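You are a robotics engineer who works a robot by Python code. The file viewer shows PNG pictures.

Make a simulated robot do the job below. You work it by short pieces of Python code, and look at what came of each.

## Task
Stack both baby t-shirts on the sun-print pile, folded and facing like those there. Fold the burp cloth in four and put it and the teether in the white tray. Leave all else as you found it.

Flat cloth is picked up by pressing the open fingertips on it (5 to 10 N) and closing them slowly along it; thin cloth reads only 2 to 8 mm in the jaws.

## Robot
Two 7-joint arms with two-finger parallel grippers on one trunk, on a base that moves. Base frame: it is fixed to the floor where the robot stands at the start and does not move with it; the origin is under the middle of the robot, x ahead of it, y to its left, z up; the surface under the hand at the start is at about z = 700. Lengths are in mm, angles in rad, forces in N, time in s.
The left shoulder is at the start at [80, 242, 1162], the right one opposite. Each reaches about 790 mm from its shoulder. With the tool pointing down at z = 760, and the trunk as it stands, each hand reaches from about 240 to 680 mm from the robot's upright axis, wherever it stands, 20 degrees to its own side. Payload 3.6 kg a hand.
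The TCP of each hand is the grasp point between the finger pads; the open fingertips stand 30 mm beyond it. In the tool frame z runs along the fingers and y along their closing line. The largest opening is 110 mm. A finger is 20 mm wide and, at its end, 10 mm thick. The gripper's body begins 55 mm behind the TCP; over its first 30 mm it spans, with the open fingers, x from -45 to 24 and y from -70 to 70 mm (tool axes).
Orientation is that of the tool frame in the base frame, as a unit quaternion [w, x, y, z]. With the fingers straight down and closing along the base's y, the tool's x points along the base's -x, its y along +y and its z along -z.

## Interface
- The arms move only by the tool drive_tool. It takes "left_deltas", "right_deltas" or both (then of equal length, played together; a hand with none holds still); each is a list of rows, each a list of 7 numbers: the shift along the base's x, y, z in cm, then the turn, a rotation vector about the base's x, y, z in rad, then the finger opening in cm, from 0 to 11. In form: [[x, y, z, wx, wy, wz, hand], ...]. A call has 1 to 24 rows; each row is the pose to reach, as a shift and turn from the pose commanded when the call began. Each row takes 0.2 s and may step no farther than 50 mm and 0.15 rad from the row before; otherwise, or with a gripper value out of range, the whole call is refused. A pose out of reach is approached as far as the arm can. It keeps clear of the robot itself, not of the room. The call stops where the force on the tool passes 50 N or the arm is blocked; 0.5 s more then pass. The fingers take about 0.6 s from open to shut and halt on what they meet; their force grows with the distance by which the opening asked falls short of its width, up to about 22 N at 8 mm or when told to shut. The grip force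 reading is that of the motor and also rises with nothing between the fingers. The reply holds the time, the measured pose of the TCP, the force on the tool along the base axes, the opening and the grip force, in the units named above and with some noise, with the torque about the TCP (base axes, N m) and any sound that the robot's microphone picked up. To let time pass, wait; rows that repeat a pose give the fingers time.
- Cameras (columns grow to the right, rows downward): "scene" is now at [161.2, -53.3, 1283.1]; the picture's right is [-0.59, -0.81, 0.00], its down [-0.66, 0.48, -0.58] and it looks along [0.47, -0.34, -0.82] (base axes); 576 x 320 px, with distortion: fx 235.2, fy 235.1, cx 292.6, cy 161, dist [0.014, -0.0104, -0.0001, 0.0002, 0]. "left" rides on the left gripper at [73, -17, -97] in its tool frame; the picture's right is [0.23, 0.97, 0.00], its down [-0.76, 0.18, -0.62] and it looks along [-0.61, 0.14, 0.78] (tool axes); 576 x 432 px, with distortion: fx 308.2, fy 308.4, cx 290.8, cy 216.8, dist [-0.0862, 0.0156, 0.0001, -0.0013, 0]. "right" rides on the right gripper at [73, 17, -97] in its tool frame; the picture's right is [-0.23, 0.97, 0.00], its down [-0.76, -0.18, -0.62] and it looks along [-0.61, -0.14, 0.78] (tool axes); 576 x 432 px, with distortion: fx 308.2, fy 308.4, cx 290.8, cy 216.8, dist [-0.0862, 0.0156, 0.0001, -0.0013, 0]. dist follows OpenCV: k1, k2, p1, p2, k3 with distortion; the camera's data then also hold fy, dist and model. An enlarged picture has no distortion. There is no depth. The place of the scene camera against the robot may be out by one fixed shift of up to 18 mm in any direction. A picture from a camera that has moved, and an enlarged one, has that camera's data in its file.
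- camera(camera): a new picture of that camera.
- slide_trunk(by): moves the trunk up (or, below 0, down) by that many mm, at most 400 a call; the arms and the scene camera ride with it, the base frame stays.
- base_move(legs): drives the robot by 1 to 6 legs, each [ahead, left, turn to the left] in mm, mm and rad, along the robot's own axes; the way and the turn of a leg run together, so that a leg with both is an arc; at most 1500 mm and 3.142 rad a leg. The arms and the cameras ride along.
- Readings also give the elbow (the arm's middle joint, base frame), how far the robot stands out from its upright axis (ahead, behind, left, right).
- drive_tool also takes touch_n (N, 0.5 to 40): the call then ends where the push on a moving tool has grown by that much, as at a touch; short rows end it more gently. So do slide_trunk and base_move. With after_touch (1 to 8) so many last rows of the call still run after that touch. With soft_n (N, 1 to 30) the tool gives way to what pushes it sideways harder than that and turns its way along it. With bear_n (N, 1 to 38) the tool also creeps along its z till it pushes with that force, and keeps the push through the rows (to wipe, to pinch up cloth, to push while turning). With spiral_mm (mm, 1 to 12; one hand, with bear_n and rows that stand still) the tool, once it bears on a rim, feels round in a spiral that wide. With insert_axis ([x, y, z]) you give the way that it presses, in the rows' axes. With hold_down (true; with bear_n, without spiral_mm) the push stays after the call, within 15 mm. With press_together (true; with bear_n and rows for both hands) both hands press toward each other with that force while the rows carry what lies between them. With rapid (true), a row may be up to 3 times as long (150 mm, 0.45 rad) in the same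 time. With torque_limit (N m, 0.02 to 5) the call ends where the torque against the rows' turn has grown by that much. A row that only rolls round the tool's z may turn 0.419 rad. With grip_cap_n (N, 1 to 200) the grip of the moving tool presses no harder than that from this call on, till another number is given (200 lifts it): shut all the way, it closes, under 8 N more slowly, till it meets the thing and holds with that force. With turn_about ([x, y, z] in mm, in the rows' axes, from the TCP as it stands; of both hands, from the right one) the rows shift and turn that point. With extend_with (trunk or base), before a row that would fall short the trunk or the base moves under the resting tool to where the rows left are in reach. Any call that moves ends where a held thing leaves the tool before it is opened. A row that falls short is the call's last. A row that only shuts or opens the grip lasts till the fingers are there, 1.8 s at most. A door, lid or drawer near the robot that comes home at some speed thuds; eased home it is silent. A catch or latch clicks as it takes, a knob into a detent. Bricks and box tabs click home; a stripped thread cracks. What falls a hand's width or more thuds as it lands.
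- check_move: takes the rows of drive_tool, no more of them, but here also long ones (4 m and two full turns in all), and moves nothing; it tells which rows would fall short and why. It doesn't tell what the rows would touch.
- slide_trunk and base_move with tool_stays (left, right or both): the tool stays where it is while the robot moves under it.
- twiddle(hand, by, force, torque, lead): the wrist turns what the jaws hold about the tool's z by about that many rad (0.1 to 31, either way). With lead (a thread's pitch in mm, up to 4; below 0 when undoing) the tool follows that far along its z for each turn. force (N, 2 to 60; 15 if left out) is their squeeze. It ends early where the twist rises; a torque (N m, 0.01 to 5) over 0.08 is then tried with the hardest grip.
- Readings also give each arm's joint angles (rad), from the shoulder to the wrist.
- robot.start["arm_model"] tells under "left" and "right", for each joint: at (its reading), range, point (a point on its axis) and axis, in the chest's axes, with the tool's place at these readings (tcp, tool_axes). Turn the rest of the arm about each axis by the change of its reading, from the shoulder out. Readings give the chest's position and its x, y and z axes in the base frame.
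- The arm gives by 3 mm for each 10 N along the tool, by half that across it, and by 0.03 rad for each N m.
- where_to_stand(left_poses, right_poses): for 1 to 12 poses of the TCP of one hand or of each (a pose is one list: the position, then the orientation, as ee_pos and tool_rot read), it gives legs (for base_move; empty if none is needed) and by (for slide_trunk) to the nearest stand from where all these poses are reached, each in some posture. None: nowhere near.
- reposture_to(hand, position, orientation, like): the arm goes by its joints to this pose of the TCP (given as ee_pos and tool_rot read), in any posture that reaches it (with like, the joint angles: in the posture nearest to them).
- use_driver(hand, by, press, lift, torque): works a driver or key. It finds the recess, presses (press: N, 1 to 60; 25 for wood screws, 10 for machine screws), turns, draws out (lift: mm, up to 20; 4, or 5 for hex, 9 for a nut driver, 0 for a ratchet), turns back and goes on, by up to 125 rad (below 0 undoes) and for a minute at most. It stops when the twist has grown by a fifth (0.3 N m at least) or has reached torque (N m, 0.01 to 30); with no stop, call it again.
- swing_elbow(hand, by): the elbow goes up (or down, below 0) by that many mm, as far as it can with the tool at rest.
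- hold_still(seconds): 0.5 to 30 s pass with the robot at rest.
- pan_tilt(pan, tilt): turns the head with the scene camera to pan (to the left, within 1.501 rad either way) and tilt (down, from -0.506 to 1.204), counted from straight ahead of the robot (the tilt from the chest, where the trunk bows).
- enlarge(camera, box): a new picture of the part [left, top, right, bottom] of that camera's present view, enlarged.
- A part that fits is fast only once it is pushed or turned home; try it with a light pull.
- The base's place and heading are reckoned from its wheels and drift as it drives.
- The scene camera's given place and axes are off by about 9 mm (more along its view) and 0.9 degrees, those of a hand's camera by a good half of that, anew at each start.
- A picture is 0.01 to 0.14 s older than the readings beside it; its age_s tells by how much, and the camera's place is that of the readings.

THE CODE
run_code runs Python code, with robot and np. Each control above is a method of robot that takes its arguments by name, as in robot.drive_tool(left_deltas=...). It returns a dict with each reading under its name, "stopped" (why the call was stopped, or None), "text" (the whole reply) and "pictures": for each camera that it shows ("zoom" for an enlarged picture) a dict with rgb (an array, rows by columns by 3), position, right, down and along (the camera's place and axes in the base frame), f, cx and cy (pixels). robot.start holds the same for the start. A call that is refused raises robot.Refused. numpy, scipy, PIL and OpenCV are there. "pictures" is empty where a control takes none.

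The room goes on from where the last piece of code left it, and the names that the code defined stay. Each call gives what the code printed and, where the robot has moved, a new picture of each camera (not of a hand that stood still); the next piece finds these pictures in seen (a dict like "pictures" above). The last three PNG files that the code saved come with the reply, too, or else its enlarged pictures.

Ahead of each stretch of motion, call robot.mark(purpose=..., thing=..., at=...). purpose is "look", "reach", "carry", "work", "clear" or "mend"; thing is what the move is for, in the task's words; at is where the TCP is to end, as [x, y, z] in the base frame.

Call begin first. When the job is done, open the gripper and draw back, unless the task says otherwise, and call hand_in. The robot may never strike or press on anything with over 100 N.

Request:
begin()

```text
The code runs in /workdir/runs/start0.
time: 0.0
left_ee_pos: [478.2, 3.4, 841.6]
left_tool_rot: [0.002, -0.001, 1.0, -0.001]
left_wrist_force: [0.0, 0.0, 0.0]
left_ft_torque: [0.0, 0.0, 0.0]
left_finger_gap: 110.0
left_grasp_force: 0.0
left_joint angles: [1.262, 0.176, -1.356, 1.489, 1.758, -2.012, 1.913]
left_elbow: [360.0, 269.0, 1024.0]
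right_ee_pos: [278.9, -298.0, 850.4]
right_tool_rot: [-0.001, -0.002, 1.0, 0.002]
right_wrist_force: [0.0, 0.0, 0.0]
right_ft_torque: [0.0, 0.0, 0.0]
right_finger_gap: 110.0
right_grasp_force: 0.0
right_joint angles: [-0.902, 1.941, 0.41, 2.52, -2.398, 1.22, -2.131]
right_elbow: [201.0, -528.1, 1197.9]
trunk travel left (down, up): [-279.0, 484.0]
robot x, y, heading: [-0.5, 2.0, -0.001]
stands out: [530.0, 280.0, 330.0, 600.0]
chest position: [60.8, -0.3, 1165.4]
chest axes: [[0.9858, 0.0, -0.1677], [0.0, 1.0, 0.0002], [0.1677, -0.0002, 0.9858]]
head pan, tilt: [-0.63, 0.955]
at 0 s; pictures: scene, right, left
```

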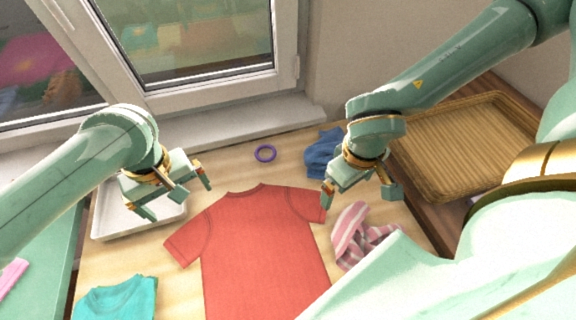

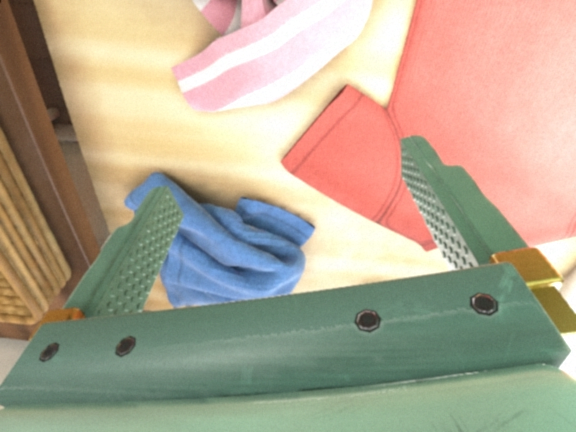

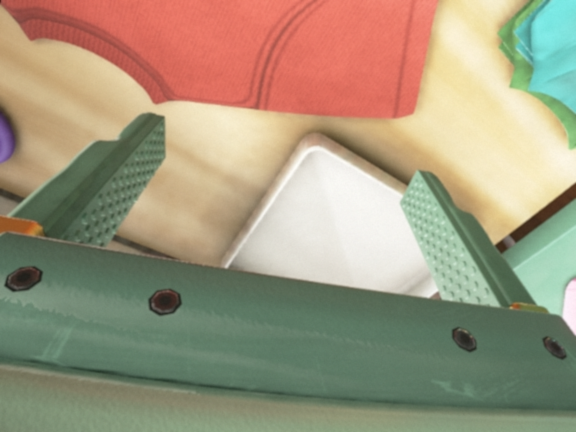

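```python
import numpy as np, cv2
from PIL import Image
print(robot.start.keys())
for k,v in robot.start['pictures'].items():
    print(k,{a:b for a,b in v.items() if a!='rgb'})
print(robot.start['arm_model'])
print(robot.start['text'])
def save(p,name,scale=1):
    im=Image.fromarray(np.asarray(p['rgb'] if isinstance(p,dict) else p).astype(np.uint8))
    if scale!=1: im=im.resize((int(im.width*scale),int(im.height*scale)),Image.LANCZOS)
    im.save(name)
r=robot.enlarge(camera='scene',box=[0,0,576,320])
print({a:b for a,b in r['pictures']['zoom'].items() if a!='rgb'}, r['pictures']['zoom']['rgb'].shape)
```

```text
dict_keys(['stopped', 'text', 'time', 'left_ee_pos', 'left_tool_rot', 'left_wrist_force', 'left_ft_torque', 'left_finger_gap', 'left_grasp_force', 'left_joint angles', 'left_elbow', 'right_ee_pos', 'right_tool_rot', 'right_wrist_force', 'right_ft_torque', 'right_finger_gap', 'right_grasp_force', 'right_joint angles', 'right_elbow', 'trunk travel left (down, up)', 'robot x, y, heading', 'stands out', 'chest position', 'chest axes', 'head pan, tilt', 'pictures', 'arm_model'])
scene {'position': array([ 161.2,  -53.3, 1283.1]), 'right': array([-5.886e-01, -8.084e-01,  2.000e-04]), 'down': array([-0.6602,  0.4806, -0.5772]), 'along': array([ 0.4665, -0.3398, -0.8166]), 'f': 235.2, 'cx': 292.6, 'cy': 161.0, 'fy': 235.1, 'dist': array([ 0.014 , -0.0104, -0.0001,  0.0002,  0.    ]), 'model': 'radial', 'age_s': 0.029}
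right {'position': array([ 205.7, -281.3,  946.8]), 'right': array([0.2223, 0.975 , 0.0039]), 'down': array([ 0.7634, -0.1766,  0.6213]), 'along': array([ 0.6064, -0.1352, -0.7836]), 'f': 308.2, 'cx': 290.8, 'cy': 216.8, 'fy': 308.4, 'dist': array([-0.0862,  0.0156,  0.0001, -0.0013,  0.    ]), 'model': 'radial', 'age_s': 0.054}
left {'position': array([404.6, -13.7, 939.4]), 'right': array([-0.2297,  0.9732, -0.001 ]), 'down': array([0.7591, 0.1799, 0.6256]), 'along': array([ 0.6092,  0.143 , -0.7801]), 'f': 308.2, 'cx': 290.8, 'cy': 216.8, 'fy': 308.4, 'dist': array([-0.0862,  0.0156,  0.0001, -0.0013,  0.    ]), 'model': 'radial', 'age_s': 0.045}
{'left': {'at': [1.26152, 0.1768, -1.35647, 1.48964, 1.75755, -2.01167, 1.9134], 'range': [[-1.15192, 2.96706], [-0.40143, 2.56563], [-2.56563, 2.56563], [0.03491, 2.51327], [-2.86234, 2.86234], [-2.86234, 2.86234], [-3.00197, 3.00197]], 'point': [[19.4, 173.9, 0.2], [19.4, 241.9, 0.1], [107.2, 258.4, -27.9], [318.6, 268.7, -88.8], [373.3, 189.1, -86.3], [432.8, 4.1, -61.7], [442.2, 4.0, -115.8]], 'axis': [[0.0, -1.0, 0.0002], [0.304, 0.0001, 0.9527], [-0.9378, -0.1758, 0.2992], [-0.2614, -0.2095, -0.9422], [-0.3037, 0.9444, -0.1258], [-0.8895, 0.2905, 0.3527], [-0.1709, 0.0023, 0.9853]], 'slides': [False, False, False, False, False, False, False], 'tcp': [465.3, 3.7, -248.9], 'tool_axes': [[-0.9853, -0.0019, -0.1709], [-0.0015, 1.0, -0.0026], [0.1709, -0.0023, -0.9853]]}, 'right': {'at': [-0.90234, 1.94081, 0.4098, 2.52078, -2.39843, 1.22051, -2.13175], 'range': [[-1.15192, 2.96706], [-0.40143, 2.56563], [-2.56563, 2.56563], [0.03491, 2.51327], [-2.86234, 2.86234], [-2.86234, 2.86234], [-3.00197, 3.00197]], 'point': [[19.4, -173.5, 0.2], [19.4, -241.5, 0.2], [45.9, -328.8, 21.2], [132.9, -528.2, 56.0], [183.0, -463.0, 5.1],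 [235.8, -298.1, -86.3], [245.0, -297.9, -140.6]], 'axis': [[0.0, -1.0, 0.0002], [-0.6202, 0.0001, 0.7845], [0.2837, -0.9323, 0.2244], [0.4237, 0.3318, 0.8428], [0.2697, 0.8421, -0.4671], [-0.642, 0.4588, -0.6143], [0.1662, 0.0024, -0.9861]], 'slides': [False, False, False, False, False, False, False], 'tcp': [267.4, -297.6, -273.7], 'tool_axes': [[-0.9861, -0.0042, -0.1662], [-0.0045, 1.0, 0.0017], [0.1662, 0.0024, -0.9861]]}}
time: 0.0
left_ee_pos: [478.2, 3.4, 841.6]
left_tool_rot: [0.002, -0.001, 1.0, -0.001]
left_wrist_force: [0.0, 0.0, 0.0]
left_ft_torque: [0.0, 0.0, 0.0]
left_finger_gap: 110.0
left_grasp_force: 0.0
left_joint angles: [1.262, 0.176, -1.356, 1.489, 1.758, -2.012, 1.913]
left_elbow: [360.0, 269.0, 1024.0]
right_ee_pos: [278.9, -298.0, 850.4]
right_tool_rot: [-0.001, -0.002, 1.0, 0.002]
right_wrist_force: [0.0, 0.0, 0.0]
right_ft_torque: [0.0, 0.0, 0.0]
right_finger_gap: 110.0
right_grasp_force: 0.0
right_joint angles: [-0.902, 1.941, 0.41, 2.52, -2.398, 1.22, -2.131]
right_elbow: [201.0, -528.1, 1197.9]
trunk travel left (down, up): [-279.0, 484.0]
robot x, y, heading: [-0.5, 2.0, -0.001]
stands out: [530.0, 280.0, 330.0, 600.0]
chest position: [60.8, -0.3, 1165.4]
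chest axes: [[0.9858, 0.0, -0.1677], [0.0, 1.0, 0.0002], [0.1677, -0.0002, 0.9858]]
head pan, tilt: [-0.63, 0.955]
{'position': array([ 161.2,  -53.3, 1283.1]), 'right': array([-5.886e-01, -8.084e-01,  2.000e-04]), 'down': array([-0.6602,  0.4806, -0.5772]), 'along': array([ 0.4665, -0.3398, -0.8166]), 'f': 231.3, 'cx': 293.2, 'cy': 160.9, 'age_s': 0.029} (320, 576, 3)
at 0 s; pictures: 002_zoom.png
```

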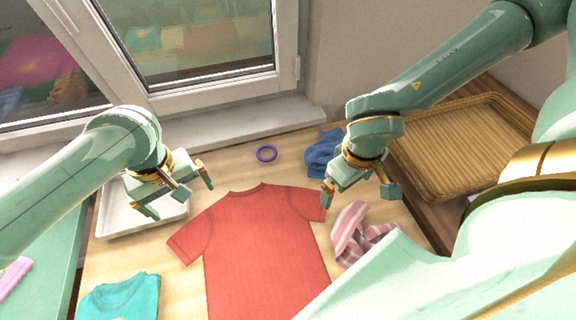

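```python
robot.mark(purpose="look", thing="table with the baby clothes", at=[478,3,842])
r=robot.pan_tilt(pan=0.15, tilt=1.05)
print(r['text'])
p=robot.camera(camera='scene')['pictures']['scene']; P1=p
save(p,'a.png',2)
```

```text
time: 1.5
left_ee_pos: [478.2, 3.4, 841.6]
left_tool_rot: [0.002, -0.001, 1.0, -0.001]
left_wrist_force: [-0.1, 0.1, -0.1]
left_ft_torque: [-0.01, -0.01, 0.0]
left_finger_gap: 110.0
left_grasp_force: 0.0
left_joint angles: [1.262, 0.176, -1.356, 1.489, 1.758, -2.012, 1.913]
left_elbow: [360.0, 269.0, 1024.0]
right_ee_pos: [278.9, -298.0, 850.4]
right_tool_rot: [-0.001, -0.002, 1.0, 0.002]
right_wrist_force: [0.0, 0.1, -0.1]
right_ft_torque: [-0.01, 0.01, 0.0]
right_finger_gap: 110.0
right_grasp_force: 0.0
right_joint angles: [-0.902, 1.941, 0.41, 2.52, -2.398, 1.22, -2.131]
right_elbow: [201.0, -528.1, 1197.9]
trunk travel left (down, up): [-279.0, 484.0]
robot x, y, heading: [-0.5, 2.0, -0.001]
stands out: [530.0, 280.0, 330.0, 600.0]
chest position: [60.8, -0.3, 1165.4]
chest axes: [[0.9858, 0.0, -0.1677], [0.0, 1.0, 0.0002], [0.1677, -0.0002, 0.9858]]
head pan, tilt: [0.148, 1.051]
at 2 s; pictures: scene, a.png
```

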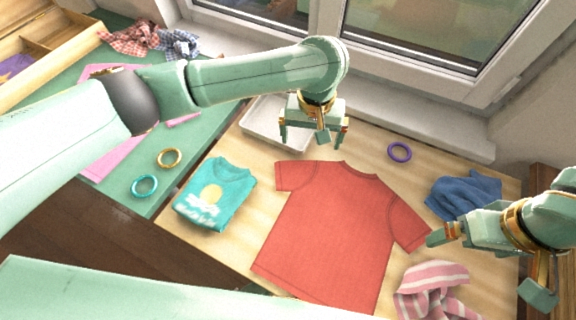

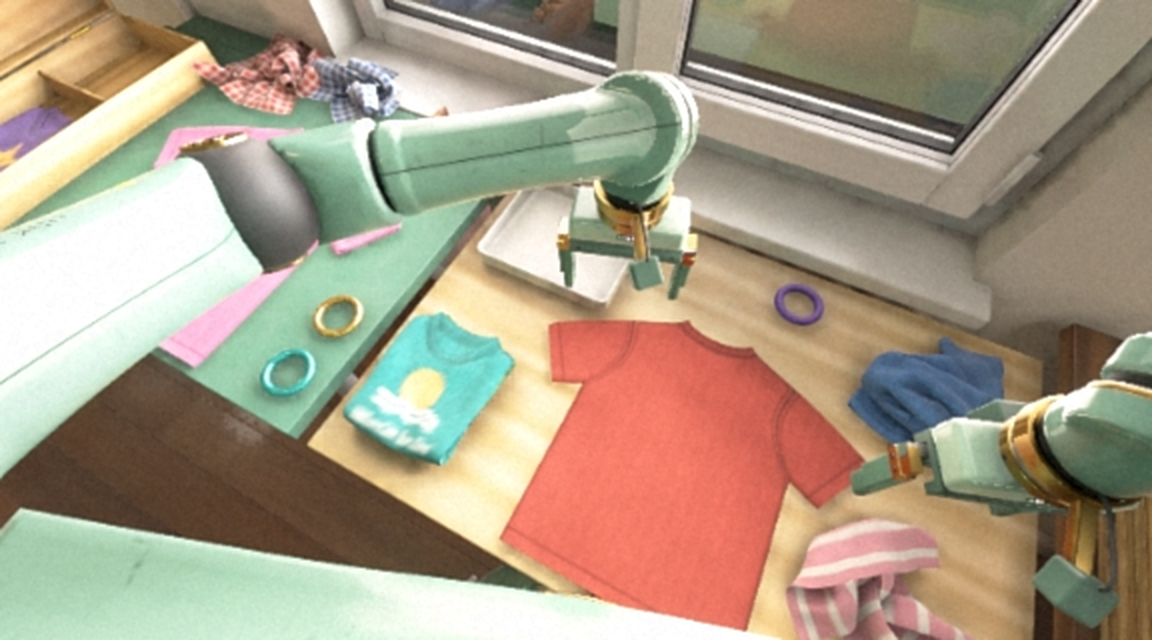

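```python
def zoom(cam,box,name=None,scale=1):
    z=robot.enlarge(camera=cam,box=box)['pictures']['zoom']
    if name: save(z,name,scale)
    return z
z1=zoom('scene',[160,145,272,245],'z1.png',2)
z2=zoom('scene',[380,130,540,320],'z2.png',2)
z3=zoom('scene',[0,0,240,230],'z3.png',2)
print(z1['rgb'].shape,z2['rgb'].shape)
```

```text
(320, 576, 3) (320, 576, 3)
at 2 s; pictures: z1.png, z2.png, z3.png
```

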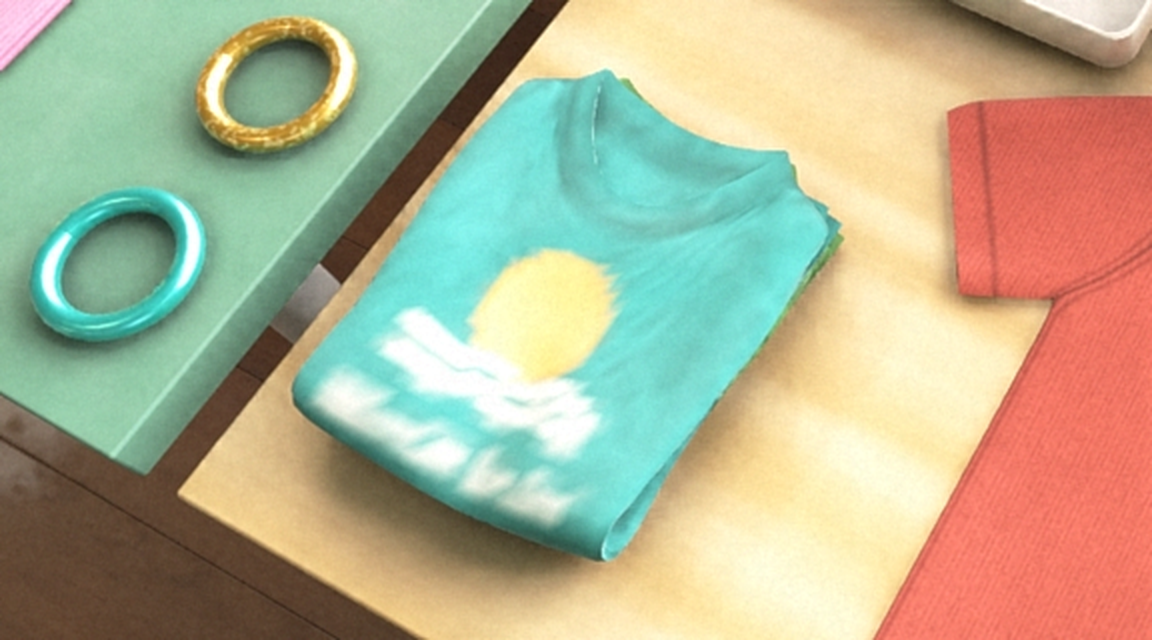

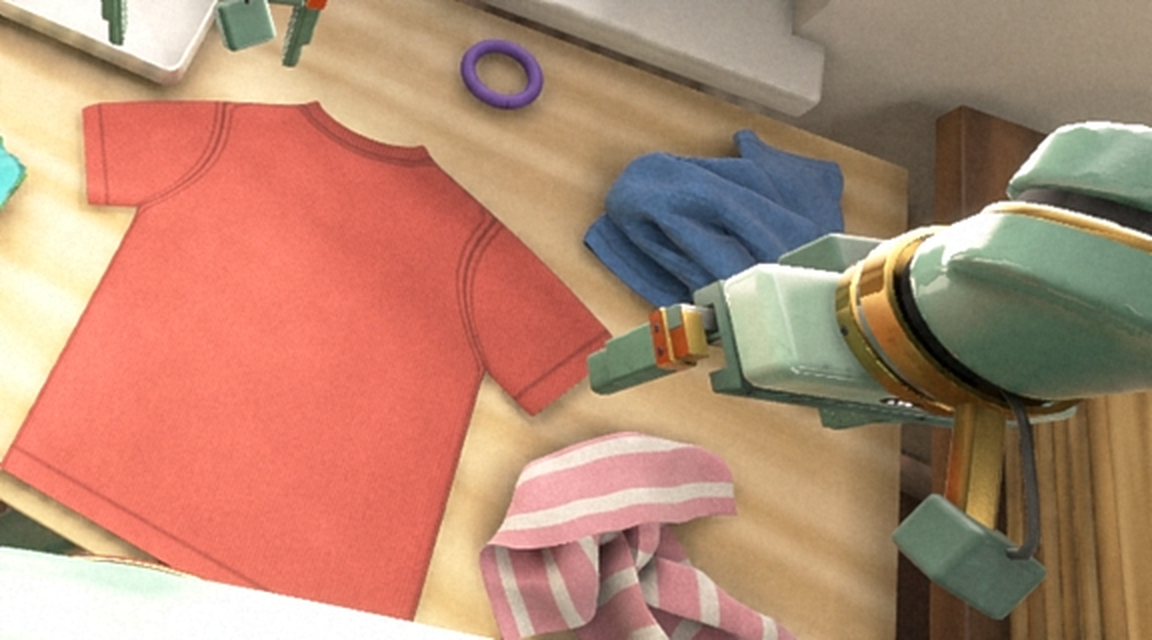

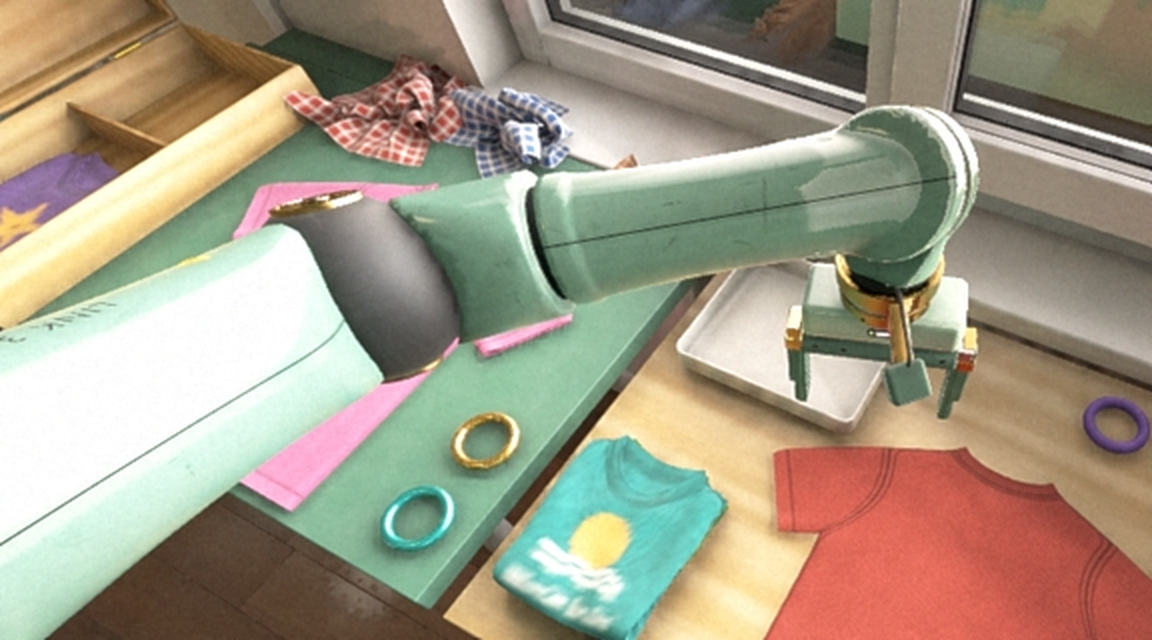

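```python
def proj(p,X):
    X=np.atleast_2d(np.asarray(X,float))-p['position']
    x=X@p['right']; y=X@p['down']; z=X@p['along']
    a=x/z; b=y/z
    if p.get('dist') is not None:
        k1,k2,p1,p2,k3=p['dist']; r2=a*a+b*b
        s=1+k1*r2+k2*r2**2+k3*r2**3
        a,b=a*s+2*p1*a*b+p2*(r2+2*a*a), b*s+p1*(r2+2*b*b)+2*p2*a*b
        bad=r2>3.0
    else: bad=np.zeros(len(z),bool)
    uv=np.stack([p['cx']+p['f']*a,p['cy']+p.get('fy',p['f'])*b],1)
    uv[(z<=0)|bad]=-1e4
    return uv
def ray(p,u,v):
    K=np.array([[p['f'],0,p['cx']],[0,p.get('fy',p['f']),p['cy']],[0,0,1.]])
    d=p.get('dist'); d=np.zeros(5) if d is None else np.array(d,float)
    a,b=cv2.undistortPointsIter(np.array([[[u,v]]],float),K,d,None,None,(3,50,1e-9))[0,0]
    r=a*p['right']+b*p['down']+p['along']; return r/np.linalg.norm(r)
def bp(p,u,v,z=700):
    r=ray(p,u,v); return p['position']+r*(z-p['position'][2])/r[2]
def tri(obs):
    A=np.zeros((3,3));b=np.zeros(3)
    for p,u,v in obs:
        r=ray(p,u,v);M=np.eye(3)-np.outer(r,r);A+=M;b+=M@p['position']
    X=np.linalg.solve(A,b)
    return X,[round(float(np.linalg.norm(np.cross(X-p['position'],ray(p,u,v)))),1) for p,u,v in obs]
def ortho(p,x0,x1,y0,y1,z=700,s=1.0,grid=50,name=None):
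    # up = +x, left = +y
    xs=x1-np.arange(int((x1-x0)*s))/s; ys=y1-np.arange(int((y1-y0)*s))/s
    Xg,Yg=np.meshgrid(xs,ys,indexing='ij')
    uv=proj(p,np.stack([Xg.ravel(),Yg.ravel(),np.full(Xg.size,z)],1)).astype(np.float32)
    im=cv2.remap(np.asarray(p['rgb']).astype(np.uint8),uv[:,0].reshape(Xg.shape),uv[:,1].reshape(Xg.shape),cv2.INTER_CUBIC)
    if grid:
        ov=im.copy()
        for x in range(int(np.ceil(x0/grid))*grid,int(x1)+1,grid):
            r=int((x1-x)*s); cv2.line(ov,(0,r),(im.shape[1],r),(0,0,0),1)
        for y in range(int(np.ceil(y0/grid))*grid,int(y1)+1,grid):
            c=int((y1-y)*s); cv2.line(ov,(c,0),(c,im.shape[0]),(0,0,0),1)
        im=cv2.addWeighted(im,0.75,ov,0.25,0)
        for x in range(int(np.ceil(x0/grid))*grid,int(x1)+1,grid):
            cv2.putText(im,str(x),(2,int((x1-x)*s)-2),0,0.4,(0,0,255),1)
        for y in range(int(np.ceil(y0/grid))*grid,int(y1)+1,grid):
            cv2.putText(im,str(y),(int((y1-y)*s)+2,12),0,0.4,(0,0,255),1)
    if name: Image.fromarray(im).save(name)
    return im
ortho(P1,0,900,-650,650,name='o1.png',grid=100)
P0=robot.start['pictures']['scene']
ortho(P0,0,900,-650,650,name='o0.png',grid=100)
```

```text
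at 2 s; pictures: o1.png, o0.png
```

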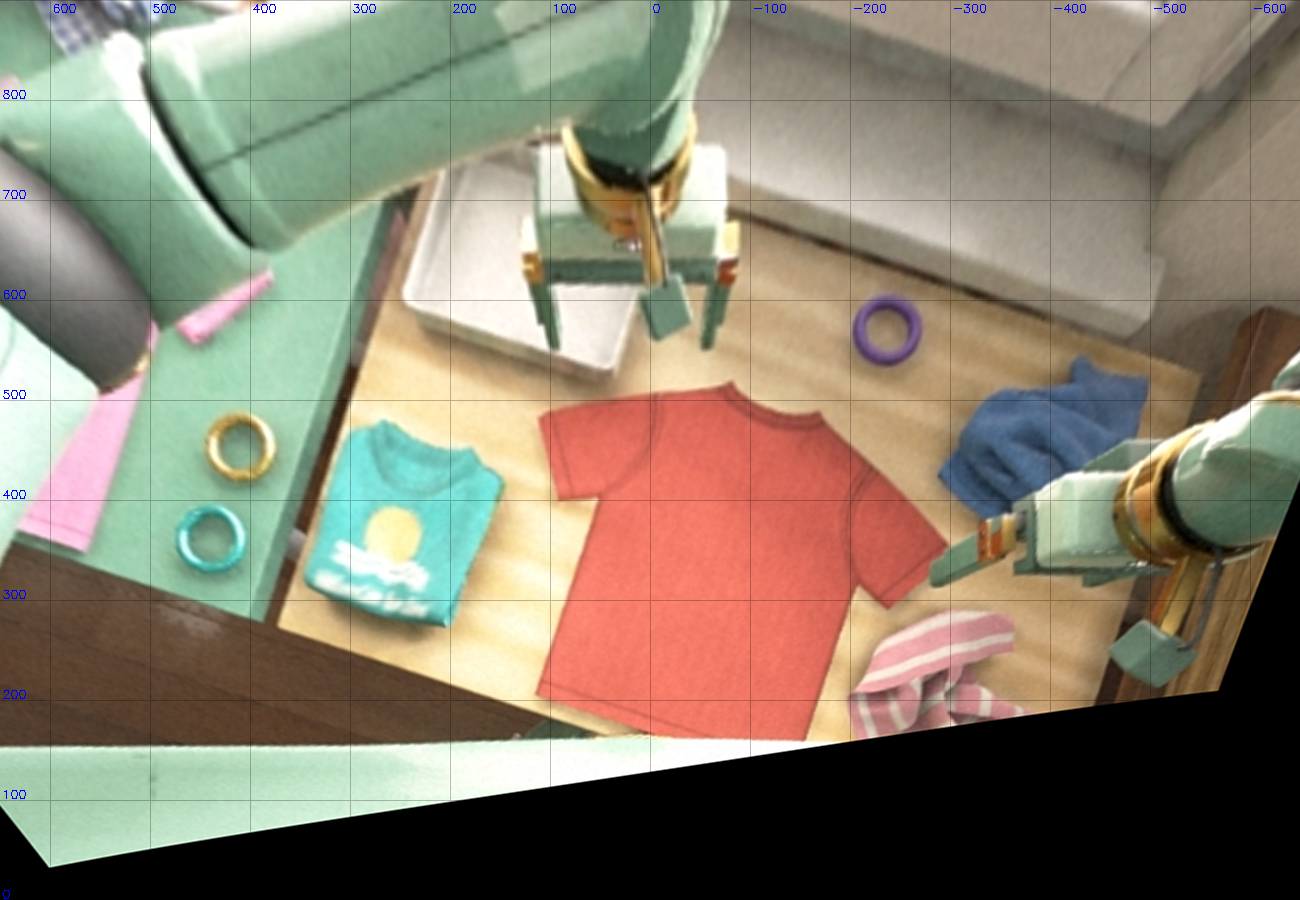

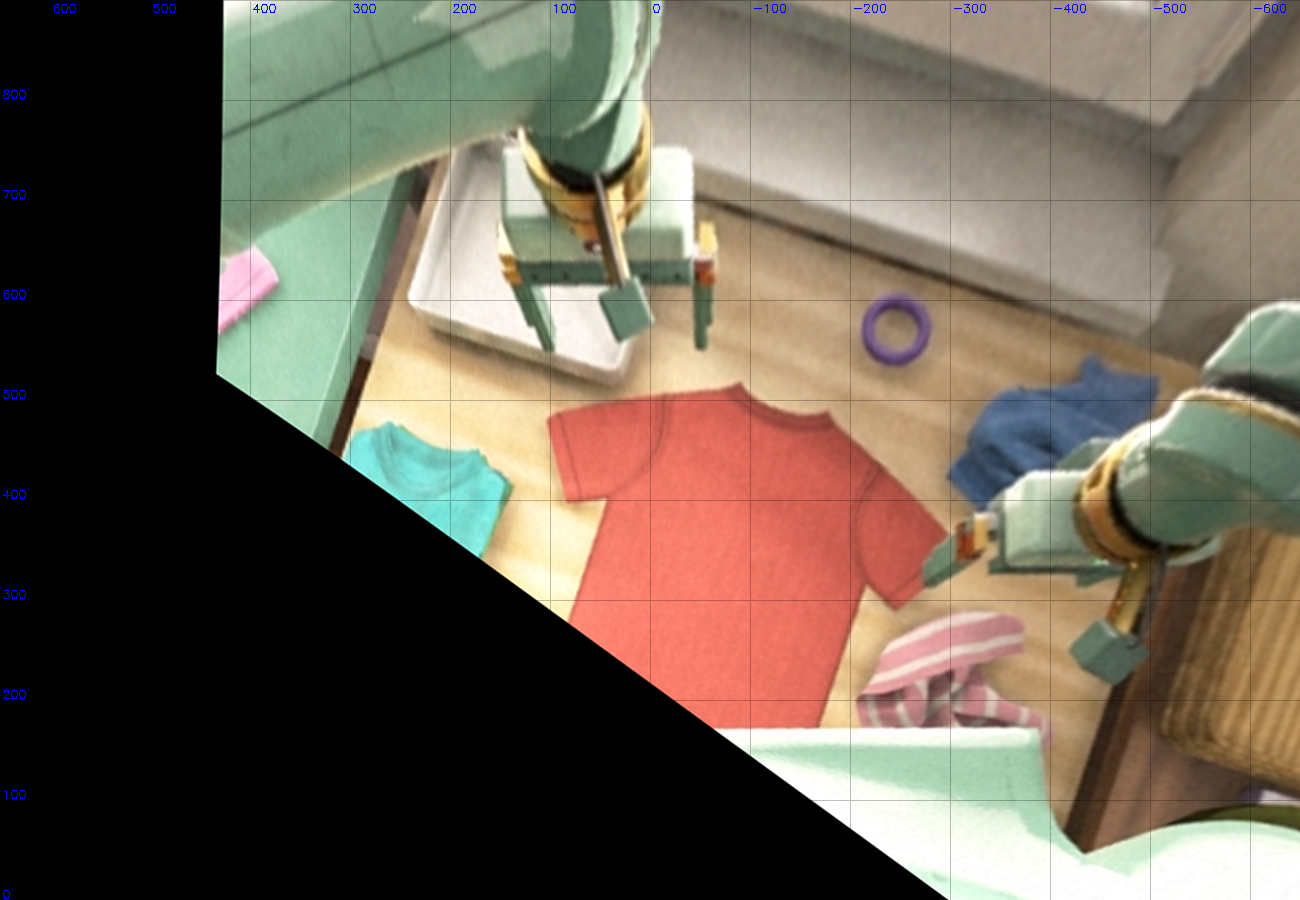

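```python
za=zoom('scene',[165,185,261,238],'z1.png',2)
zb=zoom('scene',[195,150,291,203],'z2.png',2)
zc=zoom('scene',[315,145,411,198],'z3.png',2)
```

```text
at 2 s; pictures: z1.png, z2.png, z3.png
```

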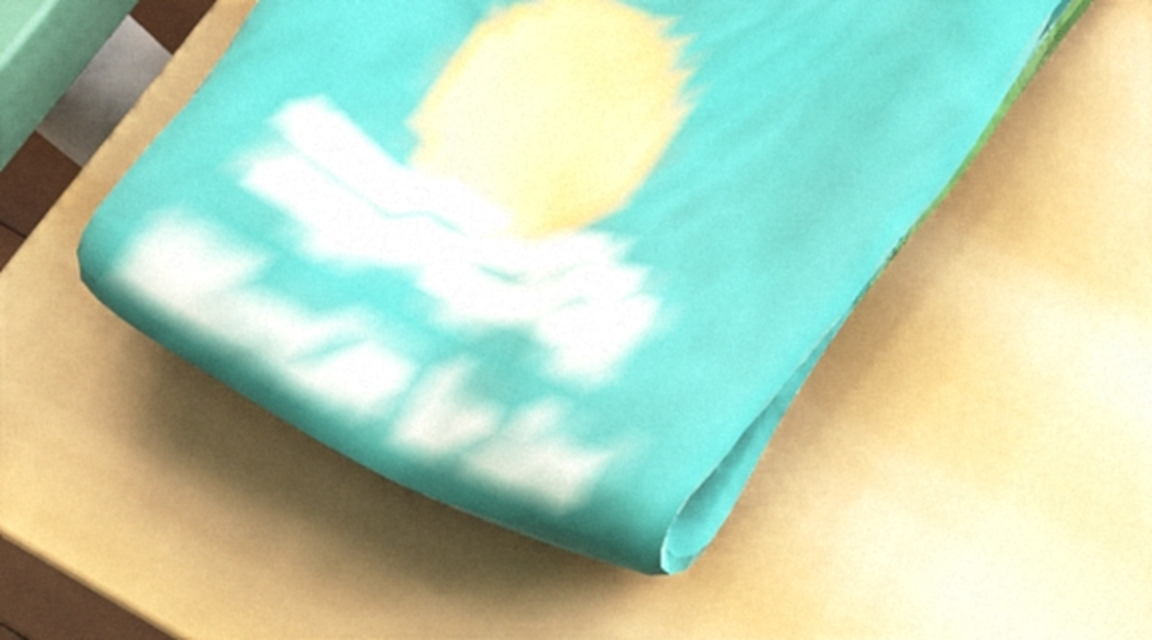

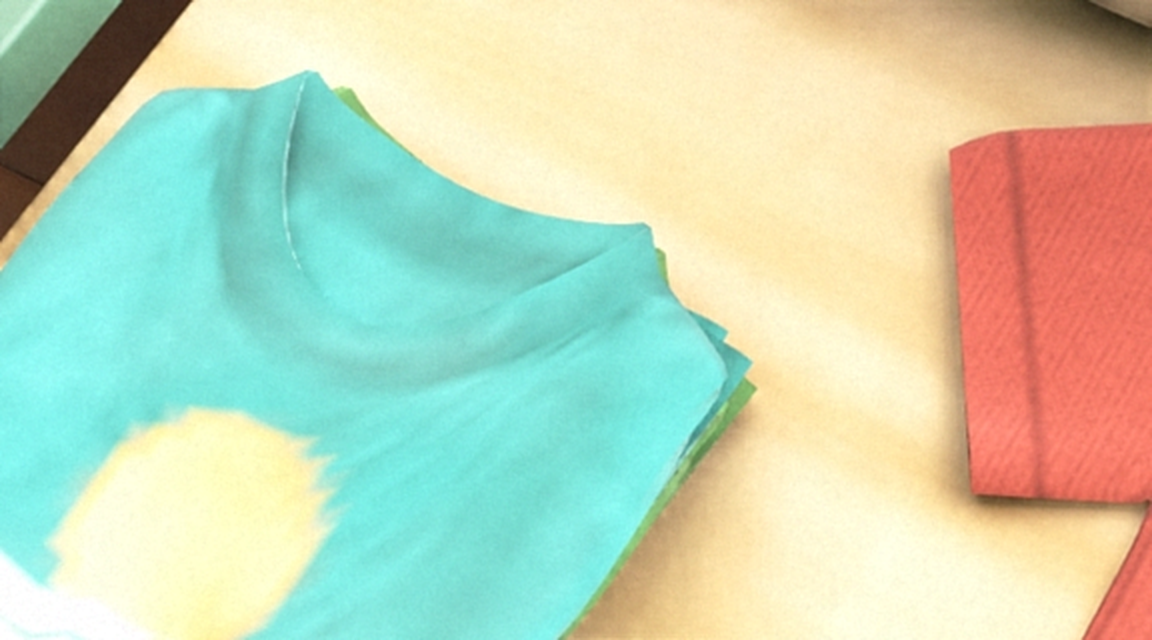

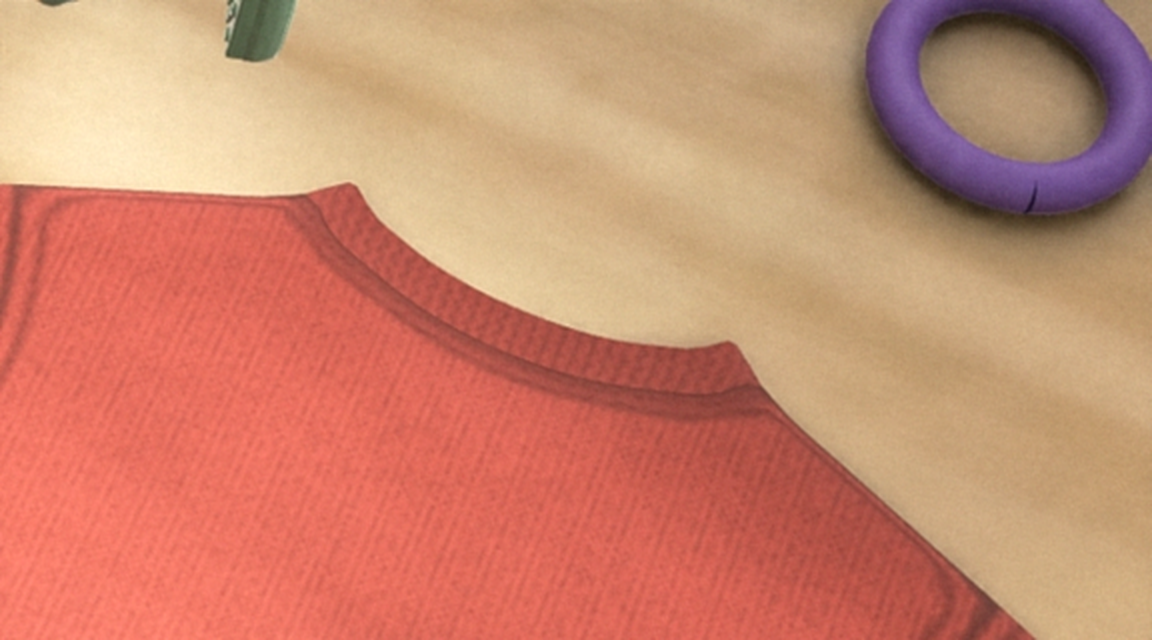

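```python
zd=zoom('right',[100,150,340,330],'z1.png',2)
ze=zoom('left',[400,0,576,160],'z2.png',2)
zf=zoom('right',[150,0,400,150],'z3.png',2)
```

```text
at 2 s; pictures: z1.png, z2.png, z3.png
```

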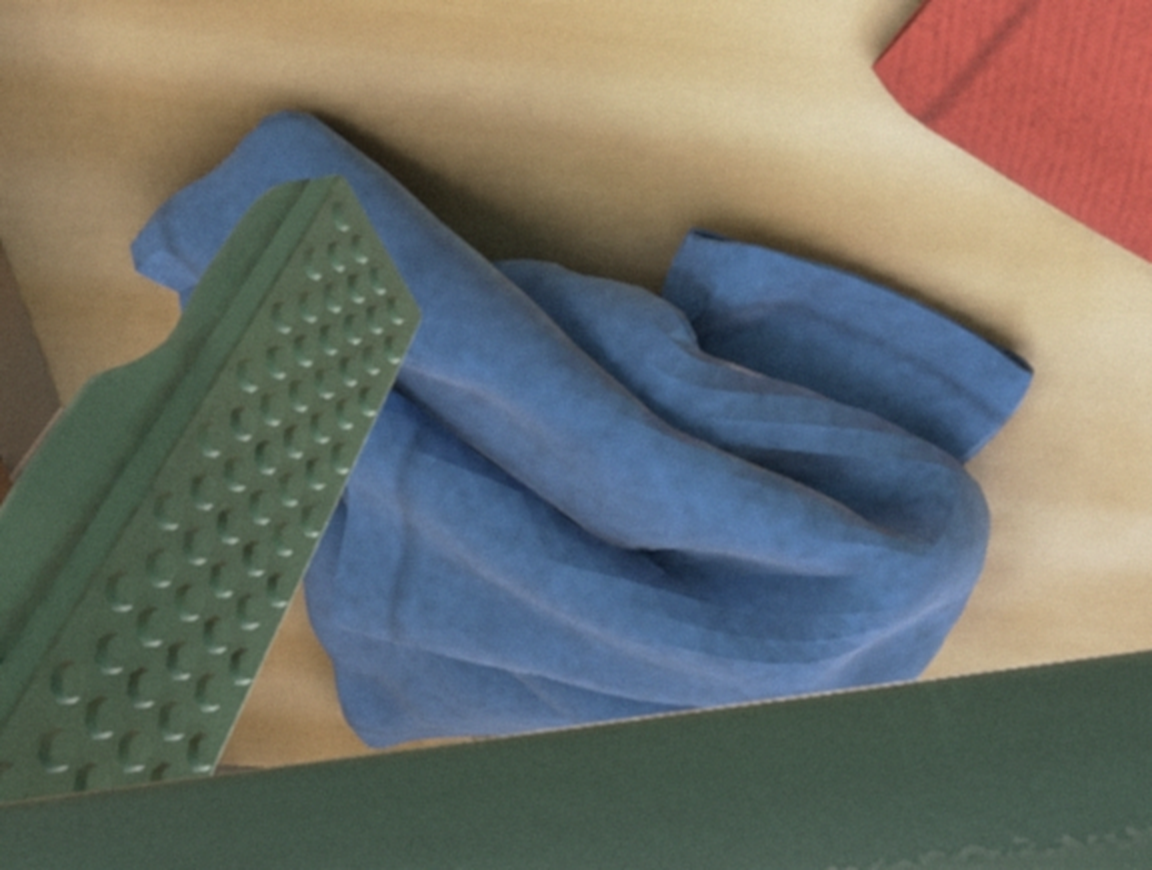

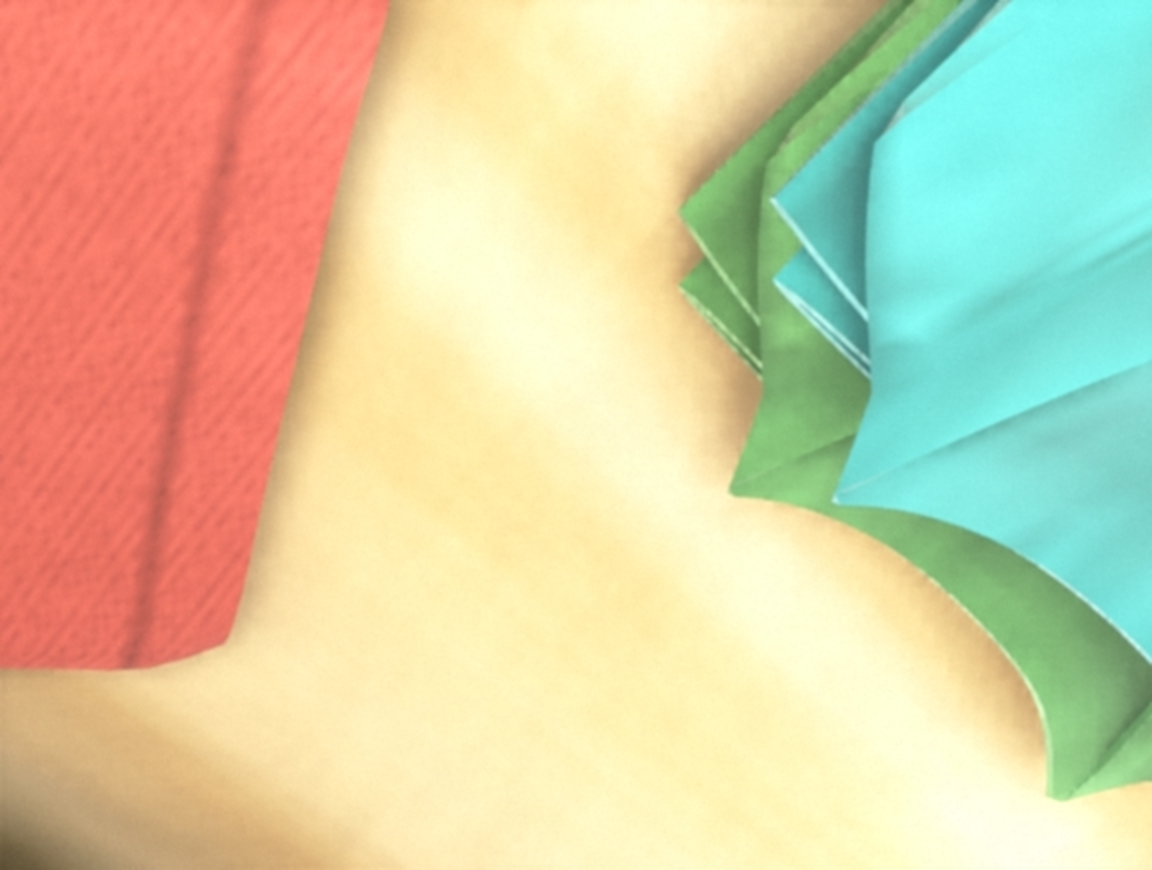

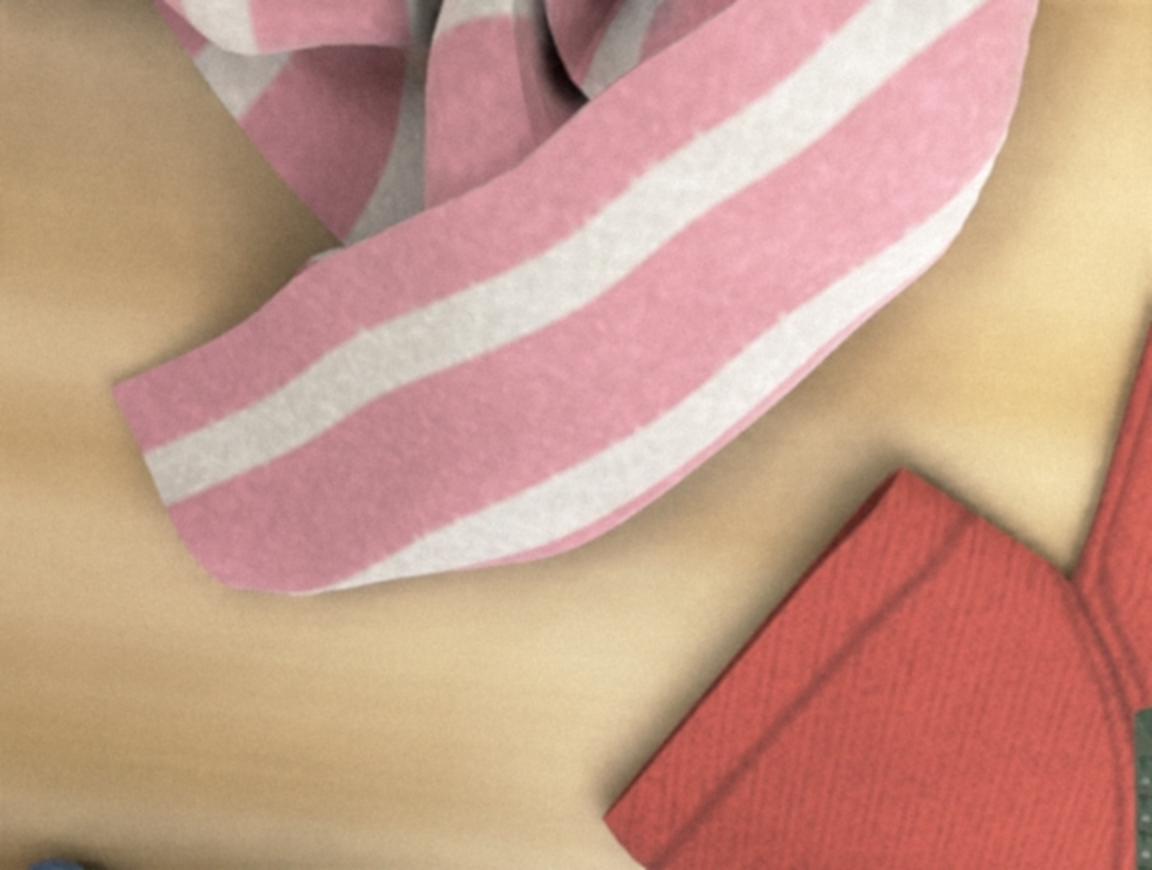

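```python
from scipy.spatial.transform import Rotation as Rot
def q2R(q): return Rot.from_quat([q[1],q[2],q[3],q[0]]).as_matrix()
def R2q(R):
    x,y,z,w=Rot.from_matrix(R).as_quat(); return [w,x,y,z]
S0=robot.start
def tips(st,h):
    R=q2R(st[h+'_tool_rot']); p=np.array(st[h+'_ee_pos']); g=st[h+'_finger_gap']/2
    return np.array([p+R@np.array([sx*10,sy*(g+t),30]) for sy in(-1,1) for sx in(-1,1) for t in(0,10)])
def draw(p,X,name,scale=2):
    im=np.array(Image.fromarray(p['rgb']).resize((p['rgb'].shape[1]*scale,p['rgb'].shape[0]*scale),Image.LANCZOS))
    for u,v in proj(p,X):
        cv2.circle(im,(int(round((u+.5)*scale-.5)),int(round((v+.5)*scale-.5))),3,(255,0,255),1)
    Image.fromarray(im).save(name)
zg=zoom('scene',[265,108,361,161]); draw(zg,tips(S0,'left'),'z1.png')
zh=zoom('scene',[410,205,506,258]); draw(zh,tips(S0,'right'),'z2.png')
draw(S0['pictures']['left'],tips(S0,'left'),'z3.png')
```

```text
at 2 s; pictures: z1.png, z2.png, z3.png
```

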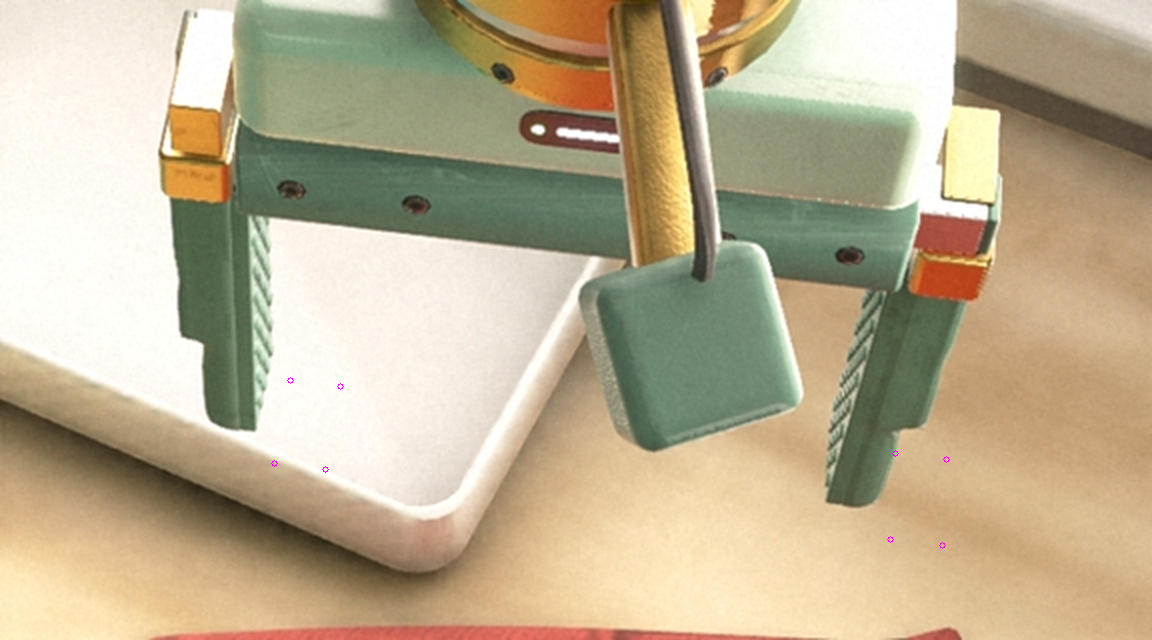

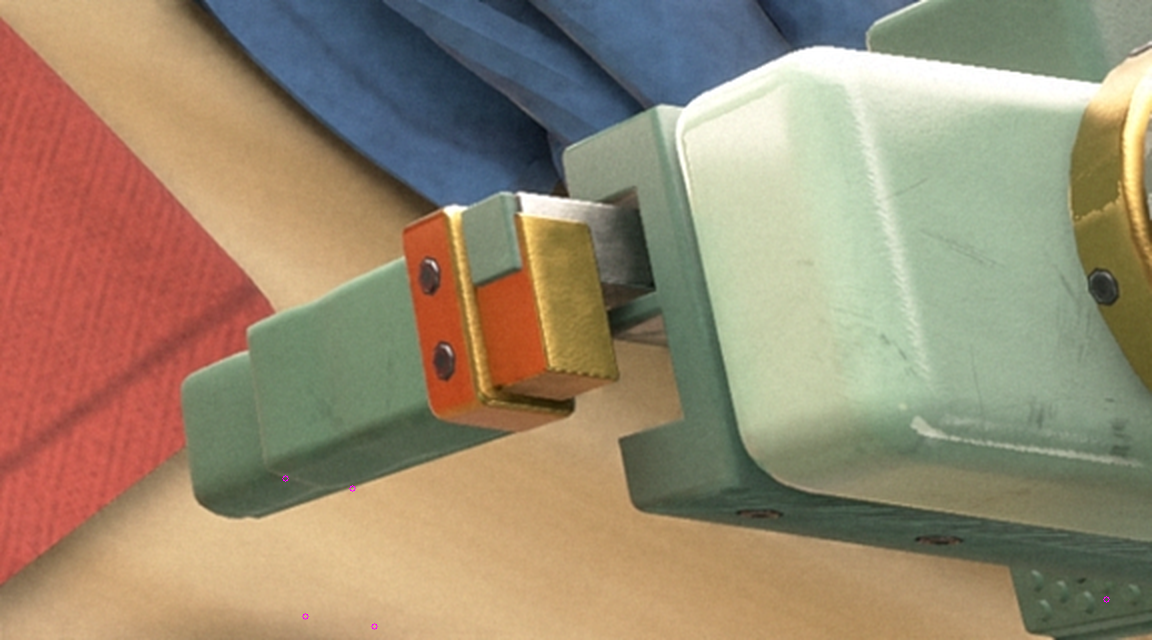

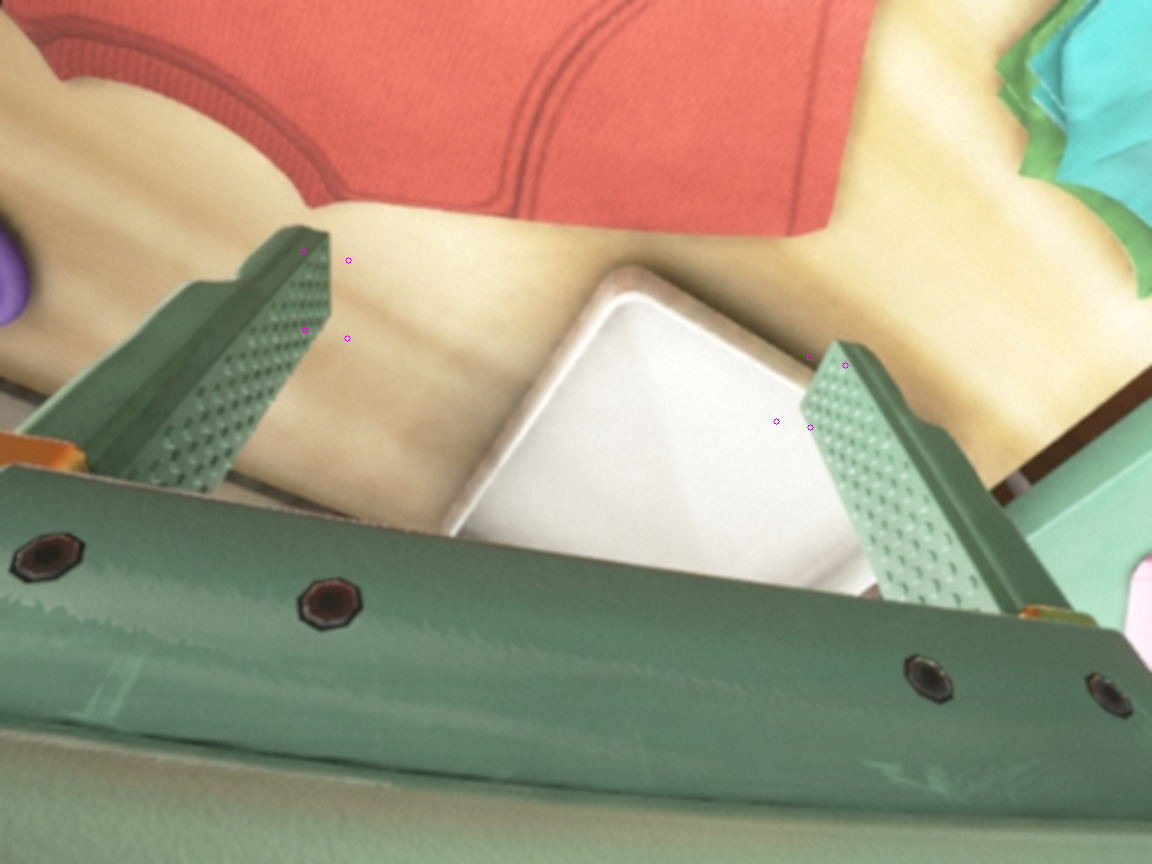

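```python
def crop(p,box,name,sc):
    im=Image.fromarray(p['rgb']).crop(box); im=im.resize((im.width*sc,im.height*sc),Image.BICUBIC); im.save(name)
crop(P0,(110,130,350,290),'z1.png',5)
draw(S0['pictures']['right'],tips(S0,'right'),'z2.png')
zi=zoom('scene',[225,235,321,288],'z3.png',2)
```

```text
at 2 s; pictures: z1.png, z2.png, z3.png
```

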